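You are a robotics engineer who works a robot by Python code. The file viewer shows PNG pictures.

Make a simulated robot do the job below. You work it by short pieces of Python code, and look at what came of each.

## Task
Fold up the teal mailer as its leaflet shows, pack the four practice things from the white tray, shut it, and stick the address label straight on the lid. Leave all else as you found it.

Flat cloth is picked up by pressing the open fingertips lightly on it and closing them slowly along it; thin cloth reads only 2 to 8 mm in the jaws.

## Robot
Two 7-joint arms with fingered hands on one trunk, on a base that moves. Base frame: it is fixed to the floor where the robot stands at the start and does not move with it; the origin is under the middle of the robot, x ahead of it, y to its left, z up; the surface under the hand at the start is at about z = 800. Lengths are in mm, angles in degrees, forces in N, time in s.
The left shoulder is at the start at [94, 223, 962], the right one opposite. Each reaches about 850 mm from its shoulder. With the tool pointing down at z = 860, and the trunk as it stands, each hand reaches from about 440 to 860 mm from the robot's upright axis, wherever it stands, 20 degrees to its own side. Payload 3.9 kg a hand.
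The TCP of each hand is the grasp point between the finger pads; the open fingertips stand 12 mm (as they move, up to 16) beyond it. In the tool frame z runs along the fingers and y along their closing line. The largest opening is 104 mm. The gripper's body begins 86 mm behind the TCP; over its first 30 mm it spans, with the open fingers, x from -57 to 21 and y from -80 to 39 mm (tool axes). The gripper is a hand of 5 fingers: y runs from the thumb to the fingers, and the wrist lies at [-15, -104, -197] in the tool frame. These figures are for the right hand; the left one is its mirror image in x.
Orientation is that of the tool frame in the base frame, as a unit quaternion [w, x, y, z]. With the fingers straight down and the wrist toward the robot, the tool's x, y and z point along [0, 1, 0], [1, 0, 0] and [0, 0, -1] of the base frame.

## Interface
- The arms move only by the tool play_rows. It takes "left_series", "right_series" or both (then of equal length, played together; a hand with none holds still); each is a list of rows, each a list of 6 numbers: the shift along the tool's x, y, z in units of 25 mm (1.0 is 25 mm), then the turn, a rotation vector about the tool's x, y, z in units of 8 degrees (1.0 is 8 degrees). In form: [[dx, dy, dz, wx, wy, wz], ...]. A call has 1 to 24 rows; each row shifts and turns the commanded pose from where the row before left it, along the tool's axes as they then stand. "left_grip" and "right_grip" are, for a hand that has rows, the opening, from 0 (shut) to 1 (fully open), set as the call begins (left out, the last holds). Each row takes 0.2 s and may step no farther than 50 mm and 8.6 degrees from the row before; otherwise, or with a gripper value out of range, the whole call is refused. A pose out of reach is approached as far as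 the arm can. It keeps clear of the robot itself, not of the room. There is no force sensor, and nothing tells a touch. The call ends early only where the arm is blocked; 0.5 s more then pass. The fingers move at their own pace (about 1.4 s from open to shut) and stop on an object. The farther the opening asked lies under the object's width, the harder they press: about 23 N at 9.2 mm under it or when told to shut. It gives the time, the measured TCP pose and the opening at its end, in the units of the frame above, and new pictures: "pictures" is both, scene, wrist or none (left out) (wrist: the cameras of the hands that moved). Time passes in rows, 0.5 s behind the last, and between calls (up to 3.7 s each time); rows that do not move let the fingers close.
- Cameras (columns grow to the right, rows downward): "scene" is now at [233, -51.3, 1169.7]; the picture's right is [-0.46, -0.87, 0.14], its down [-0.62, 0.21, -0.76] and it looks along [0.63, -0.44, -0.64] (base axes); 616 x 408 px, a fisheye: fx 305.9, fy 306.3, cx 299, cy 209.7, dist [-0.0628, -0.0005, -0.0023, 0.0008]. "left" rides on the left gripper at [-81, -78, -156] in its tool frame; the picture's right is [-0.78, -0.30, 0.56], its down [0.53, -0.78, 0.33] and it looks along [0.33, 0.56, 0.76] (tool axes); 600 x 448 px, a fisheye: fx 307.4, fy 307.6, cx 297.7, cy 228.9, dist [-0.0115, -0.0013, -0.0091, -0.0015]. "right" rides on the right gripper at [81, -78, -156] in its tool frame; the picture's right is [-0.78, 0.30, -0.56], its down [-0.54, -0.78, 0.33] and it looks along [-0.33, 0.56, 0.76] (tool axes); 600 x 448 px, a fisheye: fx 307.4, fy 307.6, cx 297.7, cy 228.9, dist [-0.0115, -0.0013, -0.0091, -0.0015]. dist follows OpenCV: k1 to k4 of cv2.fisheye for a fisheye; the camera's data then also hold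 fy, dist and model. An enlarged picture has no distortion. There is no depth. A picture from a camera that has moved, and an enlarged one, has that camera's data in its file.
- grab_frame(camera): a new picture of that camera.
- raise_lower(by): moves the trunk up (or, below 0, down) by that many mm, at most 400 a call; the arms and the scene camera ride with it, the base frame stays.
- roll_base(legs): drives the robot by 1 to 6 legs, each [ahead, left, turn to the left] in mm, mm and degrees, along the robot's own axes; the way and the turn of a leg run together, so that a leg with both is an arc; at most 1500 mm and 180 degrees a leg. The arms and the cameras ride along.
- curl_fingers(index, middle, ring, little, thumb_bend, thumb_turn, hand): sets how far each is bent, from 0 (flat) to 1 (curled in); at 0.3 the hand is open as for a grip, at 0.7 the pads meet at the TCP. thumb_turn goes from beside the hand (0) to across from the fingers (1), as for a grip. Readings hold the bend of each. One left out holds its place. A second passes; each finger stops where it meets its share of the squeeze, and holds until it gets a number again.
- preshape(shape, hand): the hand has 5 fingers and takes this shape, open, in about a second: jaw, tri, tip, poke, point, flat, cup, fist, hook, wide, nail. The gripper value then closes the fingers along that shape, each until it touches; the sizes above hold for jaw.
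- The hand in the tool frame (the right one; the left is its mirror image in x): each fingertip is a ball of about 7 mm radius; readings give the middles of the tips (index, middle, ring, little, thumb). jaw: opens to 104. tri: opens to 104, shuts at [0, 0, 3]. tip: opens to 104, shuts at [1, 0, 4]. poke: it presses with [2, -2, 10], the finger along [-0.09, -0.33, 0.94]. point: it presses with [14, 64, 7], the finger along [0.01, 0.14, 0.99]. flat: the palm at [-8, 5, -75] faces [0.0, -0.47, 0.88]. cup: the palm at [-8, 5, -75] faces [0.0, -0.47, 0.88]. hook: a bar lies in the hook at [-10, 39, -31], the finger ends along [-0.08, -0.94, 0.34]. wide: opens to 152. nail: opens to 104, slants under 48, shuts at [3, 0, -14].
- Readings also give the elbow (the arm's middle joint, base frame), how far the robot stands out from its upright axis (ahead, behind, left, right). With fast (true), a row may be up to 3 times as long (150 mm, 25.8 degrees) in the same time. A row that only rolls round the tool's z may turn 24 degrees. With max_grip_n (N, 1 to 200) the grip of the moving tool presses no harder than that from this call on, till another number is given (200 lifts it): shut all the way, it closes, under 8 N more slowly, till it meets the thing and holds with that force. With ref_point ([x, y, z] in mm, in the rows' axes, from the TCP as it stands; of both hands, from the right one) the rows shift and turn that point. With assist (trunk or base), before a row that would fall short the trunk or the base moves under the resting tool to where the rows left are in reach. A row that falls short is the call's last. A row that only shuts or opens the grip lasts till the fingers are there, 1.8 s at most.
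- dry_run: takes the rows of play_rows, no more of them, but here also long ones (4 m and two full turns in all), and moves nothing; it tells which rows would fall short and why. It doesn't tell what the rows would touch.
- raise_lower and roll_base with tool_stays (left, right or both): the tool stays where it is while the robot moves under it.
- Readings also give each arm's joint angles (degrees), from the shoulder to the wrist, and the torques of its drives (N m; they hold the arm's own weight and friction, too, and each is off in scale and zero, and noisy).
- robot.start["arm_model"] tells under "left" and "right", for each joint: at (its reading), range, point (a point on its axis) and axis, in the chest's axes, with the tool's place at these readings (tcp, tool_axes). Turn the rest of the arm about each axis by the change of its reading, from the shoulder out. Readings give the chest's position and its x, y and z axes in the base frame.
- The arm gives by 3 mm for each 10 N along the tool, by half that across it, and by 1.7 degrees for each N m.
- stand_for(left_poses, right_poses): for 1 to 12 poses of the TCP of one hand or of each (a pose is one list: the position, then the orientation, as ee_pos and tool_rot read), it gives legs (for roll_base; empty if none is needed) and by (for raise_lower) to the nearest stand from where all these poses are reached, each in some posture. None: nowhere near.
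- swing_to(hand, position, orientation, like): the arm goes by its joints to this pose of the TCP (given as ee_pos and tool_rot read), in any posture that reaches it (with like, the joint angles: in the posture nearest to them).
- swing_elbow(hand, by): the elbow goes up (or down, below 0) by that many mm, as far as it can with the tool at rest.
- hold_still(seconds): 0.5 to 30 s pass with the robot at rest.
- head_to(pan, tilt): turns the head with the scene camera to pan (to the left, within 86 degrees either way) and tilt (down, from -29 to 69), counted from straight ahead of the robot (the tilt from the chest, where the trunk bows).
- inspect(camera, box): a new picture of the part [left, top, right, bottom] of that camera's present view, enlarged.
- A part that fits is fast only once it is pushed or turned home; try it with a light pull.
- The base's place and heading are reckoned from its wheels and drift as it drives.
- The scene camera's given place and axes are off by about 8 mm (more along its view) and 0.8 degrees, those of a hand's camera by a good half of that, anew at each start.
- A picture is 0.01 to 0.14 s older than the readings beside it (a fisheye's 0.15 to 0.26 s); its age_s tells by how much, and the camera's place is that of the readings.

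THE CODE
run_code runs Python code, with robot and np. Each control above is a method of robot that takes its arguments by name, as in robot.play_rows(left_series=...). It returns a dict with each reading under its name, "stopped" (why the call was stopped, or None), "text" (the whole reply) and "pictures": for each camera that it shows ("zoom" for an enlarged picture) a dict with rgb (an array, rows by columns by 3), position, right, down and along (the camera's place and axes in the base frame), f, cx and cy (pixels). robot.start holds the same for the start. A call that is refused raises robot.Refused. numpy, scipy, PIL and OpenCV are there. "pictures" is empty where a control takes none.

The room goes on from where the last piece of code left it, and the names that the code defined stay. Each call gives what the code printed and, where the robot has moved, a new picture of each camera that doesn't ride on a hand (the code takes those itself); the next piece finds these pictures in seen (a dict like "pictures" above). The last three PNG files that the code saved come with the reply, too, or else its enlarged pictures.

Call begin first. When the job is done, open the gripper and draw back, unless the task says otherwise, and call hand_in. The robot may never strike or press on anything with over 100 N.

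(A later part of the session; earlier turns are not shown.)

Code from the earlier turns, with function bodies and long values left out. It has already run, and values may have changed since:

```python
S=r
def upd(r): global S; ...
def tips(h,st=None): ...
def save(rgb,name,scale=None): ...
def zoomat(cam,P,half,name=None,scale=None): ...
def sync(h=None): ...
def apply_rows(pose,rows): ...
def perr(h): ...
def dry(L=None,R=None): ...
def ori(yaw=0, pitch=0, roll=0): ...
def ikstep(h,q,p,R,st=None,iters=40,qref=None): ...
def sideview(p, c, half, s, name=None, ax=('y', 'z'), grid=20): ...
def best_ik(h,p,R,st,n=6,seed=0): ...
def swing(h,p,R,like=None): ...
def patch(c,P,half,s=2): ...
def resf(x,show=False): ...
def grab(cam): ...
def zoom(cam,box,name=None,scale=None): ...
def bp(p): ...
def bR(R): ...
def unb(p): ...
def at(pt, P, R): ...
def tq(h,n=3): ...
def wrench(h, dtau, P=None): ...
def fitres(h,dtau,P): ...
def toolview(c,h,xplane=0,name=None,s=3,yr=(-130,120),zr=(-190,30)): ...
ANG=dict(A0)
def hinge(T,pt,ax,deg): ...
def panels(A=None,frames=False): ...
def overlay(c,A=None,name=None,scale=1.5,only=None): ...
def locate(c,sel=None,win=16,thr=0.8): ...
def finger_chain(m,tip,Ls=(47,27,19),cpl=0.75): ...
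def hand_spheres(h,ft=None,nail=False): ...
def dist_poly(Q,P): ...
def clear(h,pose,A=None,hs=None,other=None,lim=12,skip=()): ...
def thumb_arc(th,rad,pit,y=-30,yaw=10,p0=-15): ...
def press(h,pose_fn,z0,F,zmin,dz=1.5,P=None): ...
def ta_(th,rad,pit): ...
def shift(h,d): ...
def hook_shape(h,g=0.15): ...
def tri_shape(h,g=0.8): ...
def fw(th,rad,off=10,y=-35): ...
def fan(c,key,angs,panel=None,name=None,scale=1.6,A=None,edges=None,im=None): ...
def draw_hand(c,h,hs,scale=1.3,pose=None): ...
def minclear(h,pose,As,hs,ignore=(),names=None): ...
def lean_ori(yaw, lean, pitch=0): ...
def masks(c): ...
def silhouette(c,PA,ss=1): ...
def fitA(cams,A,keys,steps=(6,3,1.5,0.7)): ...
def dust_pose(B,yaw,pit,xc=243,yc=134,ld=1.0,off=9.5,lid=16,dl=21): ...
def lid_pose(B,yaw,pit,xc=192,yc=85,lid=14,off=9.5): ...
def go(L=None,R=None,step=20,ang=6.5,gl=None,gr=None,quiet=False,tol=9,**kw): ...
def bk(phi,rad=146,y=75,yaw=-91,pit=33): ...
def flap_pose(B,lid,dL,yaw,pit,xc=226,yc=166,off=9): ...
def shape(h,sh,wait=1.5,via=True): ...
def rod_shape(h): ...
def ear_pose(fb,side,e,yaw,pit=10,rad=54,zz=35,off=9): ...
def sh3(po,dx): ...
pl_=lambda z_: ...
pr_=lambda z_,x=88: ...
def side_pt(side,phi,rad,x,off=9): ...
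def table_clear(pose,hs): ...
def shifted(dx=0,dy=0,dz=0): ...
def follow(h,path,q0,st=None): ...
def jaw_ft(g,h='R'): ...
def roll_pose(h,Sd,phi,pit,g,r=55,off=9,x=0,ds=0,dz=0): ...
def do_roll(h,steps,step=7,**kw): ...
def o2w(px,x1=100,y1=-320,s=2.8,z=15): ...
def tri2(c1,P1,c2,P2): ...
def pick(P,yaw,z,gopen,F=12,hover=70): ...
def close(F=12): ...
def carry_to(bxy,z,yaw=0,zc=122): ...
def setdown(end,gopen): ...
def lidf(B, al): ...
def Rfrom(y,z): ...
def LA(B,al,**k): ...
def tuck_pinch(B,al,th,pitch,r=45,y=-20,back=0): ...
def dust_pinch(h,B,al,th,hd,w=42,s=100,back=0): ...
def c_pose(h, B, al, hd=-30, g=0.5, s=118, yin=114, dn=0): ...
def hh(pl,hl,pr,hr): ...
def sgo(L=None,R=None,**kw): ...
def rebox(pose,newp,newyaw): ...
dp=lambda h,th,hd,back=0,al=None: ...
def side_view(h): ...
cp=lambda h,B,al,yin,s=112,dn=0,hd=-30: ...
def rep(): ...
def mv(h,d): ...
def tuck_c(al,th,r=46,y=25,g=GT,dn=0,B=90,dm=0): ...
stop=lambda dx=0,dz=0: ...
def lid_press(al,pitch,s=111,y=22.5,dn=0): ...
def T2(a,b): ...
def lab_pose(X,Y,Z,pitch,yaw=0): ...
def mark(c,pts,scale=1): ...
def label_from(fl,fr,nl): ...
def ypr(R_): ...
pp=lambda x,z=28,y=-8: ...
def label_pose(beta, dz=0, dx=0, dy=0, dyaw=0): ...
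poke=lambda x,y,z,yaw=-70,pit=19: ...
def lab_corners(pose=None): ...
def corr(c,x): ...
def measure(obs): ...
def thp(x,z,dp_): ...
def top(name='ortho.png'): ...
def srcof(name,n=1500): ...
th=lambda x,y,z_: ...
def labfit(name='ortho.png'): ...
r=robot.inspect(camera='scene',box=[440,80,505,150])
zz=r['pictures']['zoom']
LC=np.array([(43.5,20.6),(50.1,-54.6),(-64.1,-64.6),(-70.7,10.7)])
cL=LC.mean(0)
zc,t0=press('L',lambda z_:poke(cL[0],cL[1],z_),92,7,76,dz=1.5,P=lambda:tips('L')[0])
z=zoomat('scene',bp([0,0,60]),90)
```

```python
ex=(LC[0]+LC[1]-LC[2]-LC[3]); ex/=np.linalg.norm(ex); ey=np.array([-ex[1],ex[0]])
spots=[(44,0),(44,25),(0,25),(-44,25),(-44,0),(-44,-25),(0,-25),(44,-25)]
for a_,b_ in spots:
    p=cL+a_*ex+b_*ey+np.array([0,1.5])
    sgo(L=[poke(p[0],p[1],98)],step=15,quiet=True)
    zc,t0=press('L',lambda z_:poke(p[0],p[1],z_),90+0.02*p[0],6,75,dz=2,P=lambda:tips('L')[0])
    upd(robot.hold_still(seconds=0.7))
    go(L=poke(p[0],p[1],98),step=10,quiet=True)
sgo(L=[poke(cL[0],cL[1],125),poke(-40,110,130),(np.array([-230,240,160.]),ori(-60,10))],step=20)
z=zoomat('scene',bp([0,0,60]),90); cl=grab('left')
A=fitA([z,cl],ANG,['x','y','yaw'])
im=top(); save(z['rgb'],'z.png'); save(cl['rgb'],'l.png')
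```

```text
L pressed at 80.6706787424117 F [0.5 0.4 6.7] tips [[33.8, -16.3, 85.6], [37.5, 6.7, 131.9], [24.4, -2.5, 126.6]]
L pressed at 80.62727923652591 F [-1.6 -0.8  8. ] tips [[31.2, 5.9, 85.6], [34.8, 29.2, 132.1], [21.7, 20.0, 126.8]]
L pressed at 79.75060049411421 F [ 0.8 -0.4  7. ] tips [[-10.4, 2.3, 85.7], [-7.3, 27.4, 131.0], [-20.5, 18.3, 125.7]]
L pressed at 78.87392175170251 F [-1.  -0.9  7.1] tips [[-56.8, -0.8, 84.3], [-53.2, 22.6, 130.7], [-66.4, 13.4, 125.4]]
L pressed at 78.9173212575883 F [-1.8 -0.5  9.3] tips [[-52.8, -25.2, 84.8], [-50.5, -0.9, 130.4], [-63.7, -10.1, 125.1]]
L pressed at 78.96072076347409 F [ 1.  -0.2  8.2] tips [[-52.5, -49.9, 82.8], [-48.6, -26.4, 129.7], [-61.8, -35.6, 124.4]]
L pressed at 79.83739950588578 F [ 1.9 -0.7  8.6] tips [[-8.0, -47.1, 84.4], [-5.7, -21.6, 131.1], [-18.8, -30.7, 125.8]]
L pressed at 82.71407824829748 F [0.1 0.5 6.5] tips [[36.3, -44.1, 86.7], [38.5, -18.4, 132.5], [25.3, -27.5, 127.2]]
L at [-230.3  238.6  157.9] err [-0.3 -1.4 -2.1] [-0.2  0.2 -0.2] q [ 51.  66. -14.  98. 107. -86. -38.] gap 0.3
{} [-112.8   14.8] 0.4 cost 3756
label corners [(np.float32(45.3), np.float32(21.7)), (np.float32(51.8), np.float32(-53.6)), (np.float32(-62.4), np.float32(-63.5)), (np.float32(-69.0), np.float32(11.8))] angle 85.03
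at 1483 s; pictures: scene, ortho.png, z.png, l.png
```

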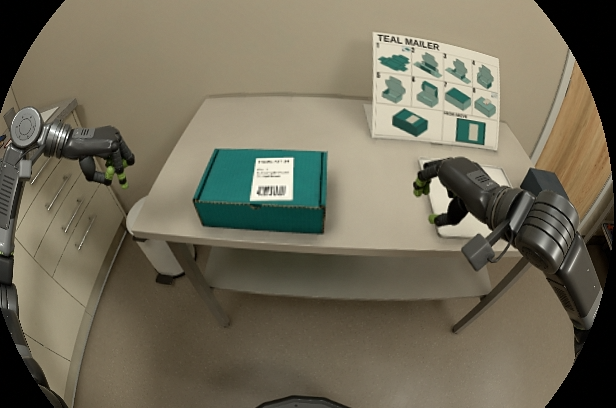

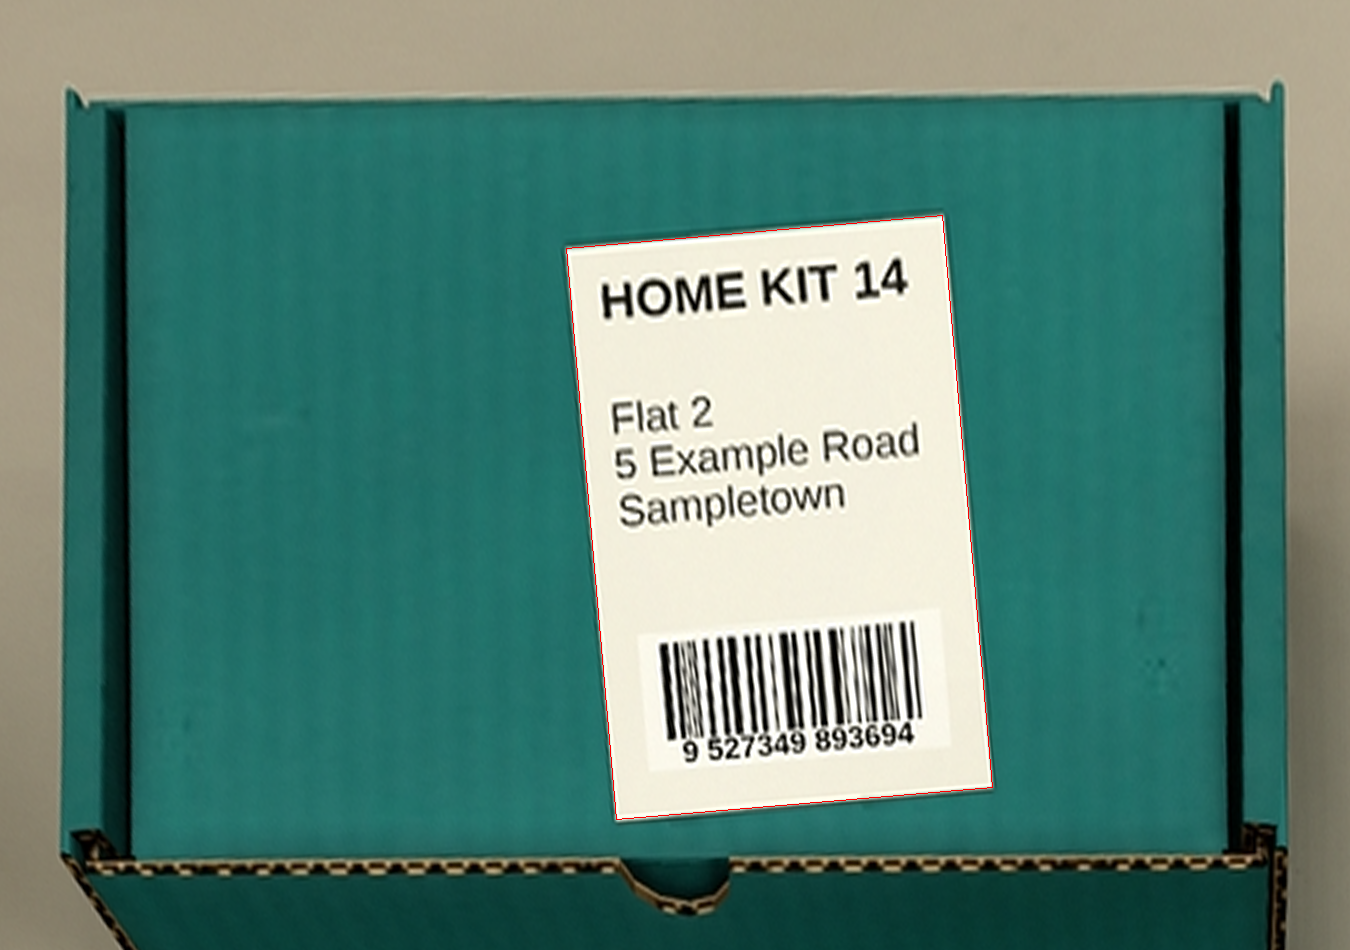

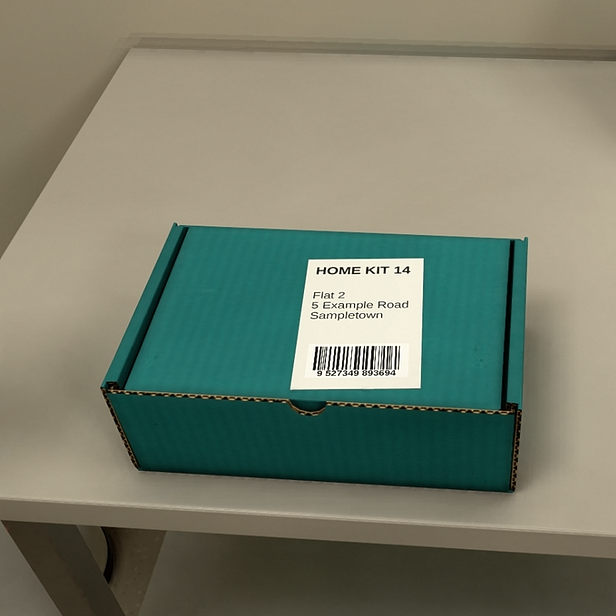

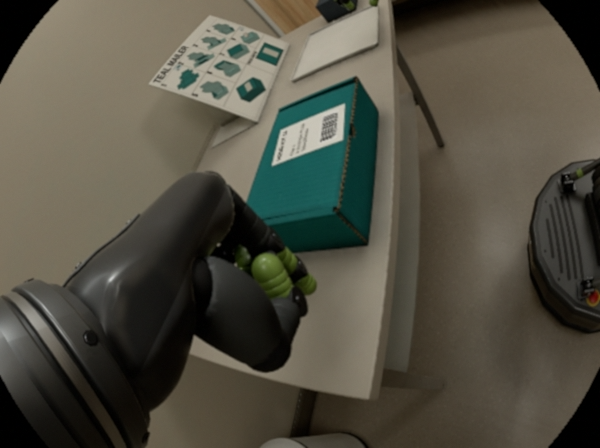

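```python
sgo(R=[(np.array([-230,-260,200.]),ori(25,25))],L=[(np.array([-240,250,190.]),ori(-60,10))],step=20)
shape('L','jaw'); shape('R','jaw')
upd(robot.play_rows(left_series=[[0]*6]*3,right_series=[[0]*6]*3,left_grip=1.0,right_grip=1.0))
upd(robot.roll_base(legs=[[-100,0,0]]))
upd(robot.hold_still(seconds=8))
print(S['left_finger_gap'],S['right_finger_gap'])
z=zoomat('scene',bp([0,0,50]),70); save(z['rgb'],'z.png')
zl=zoomat('left',bp([0,0,60]),110); save(zl['rgb'],'zl.png')
r=robot.inspect(camera='scene',box=[340,20,580,230]); save(r['pictures']['zoom']['rgb'],'z2.png')
```

```text
L at [-239.9  248.8  188.4] err [ 0.1 -1.2 -1.6] [-0.2  0.2 -0.2] q [ 54.  68. -14.  97. 109. -89. -37.] gap 0.3
R at [-230.9 -259.6  200. ] err [-0.9  0.4 -0. ] [-0.2  0.1 -0.1] q [ 63.  53. -31. 139.  52. -80.  42.] gap 31.4
jaw [[-5.6, 57.7, 2.4], [10.6, 58.4, 3.9], [27.9, 60.0, 0.9], [43.0, 57.6, -19.5], [-0.6, -60.0, 1.6]]
jaw [[6.8, 58.5, 3.2], [-11.6, 58.8, 3.5], [-28.3, 59.4, 0.6], [-42.9, 56.8, -19.6], [-0.2, -59.3, 1.3]]
103.6 98.0
at 1505 s; pictures: scene, z.png, zl.png, z2.png
```

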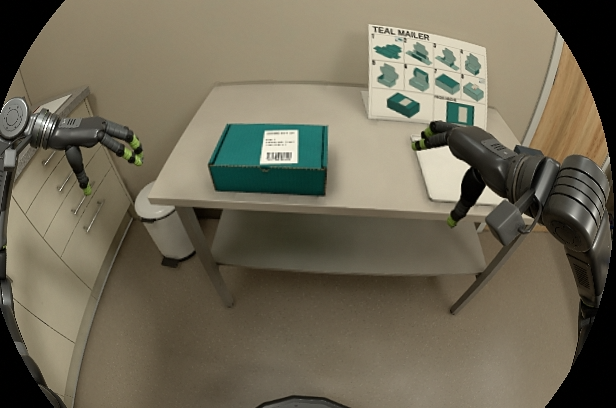

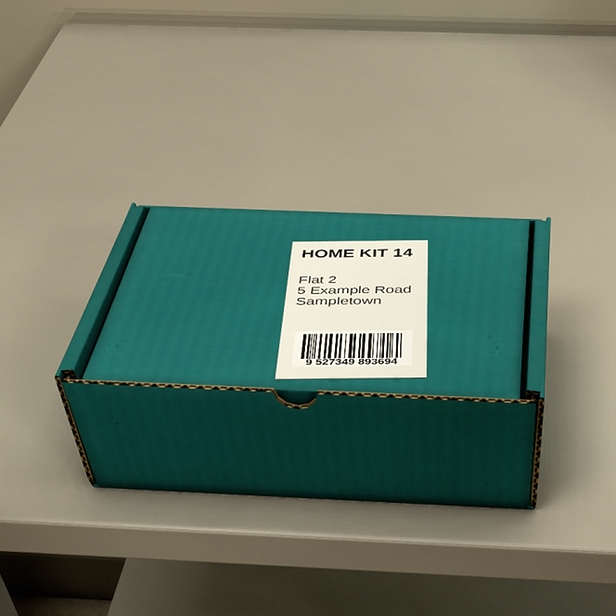

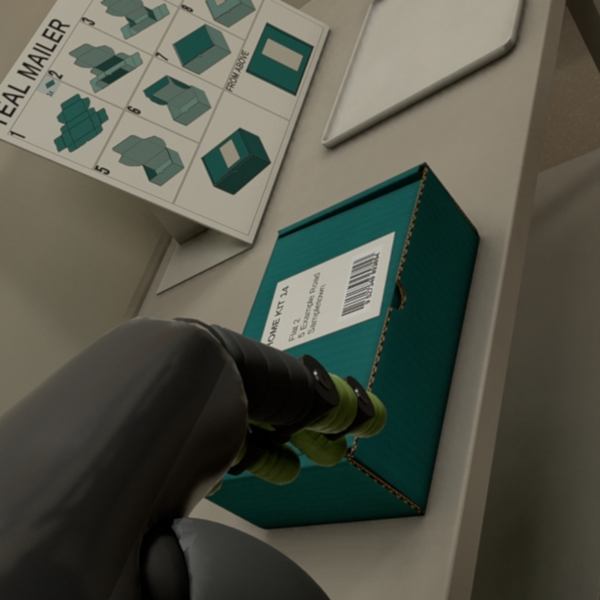

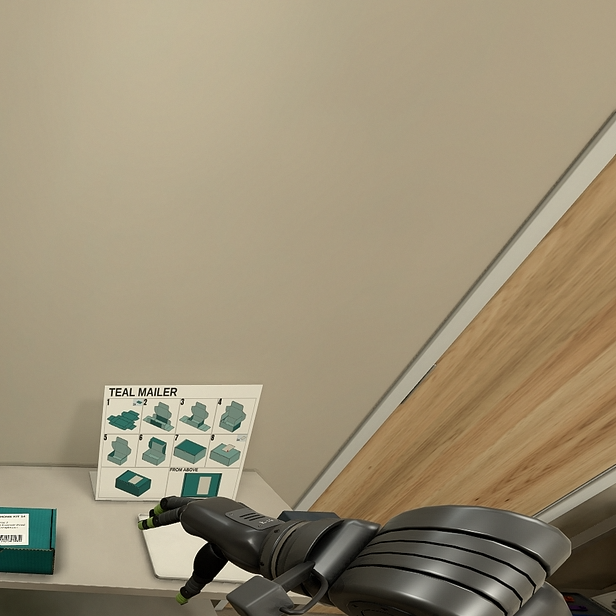

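Request:
hand_in()

```text
Handed in.
```

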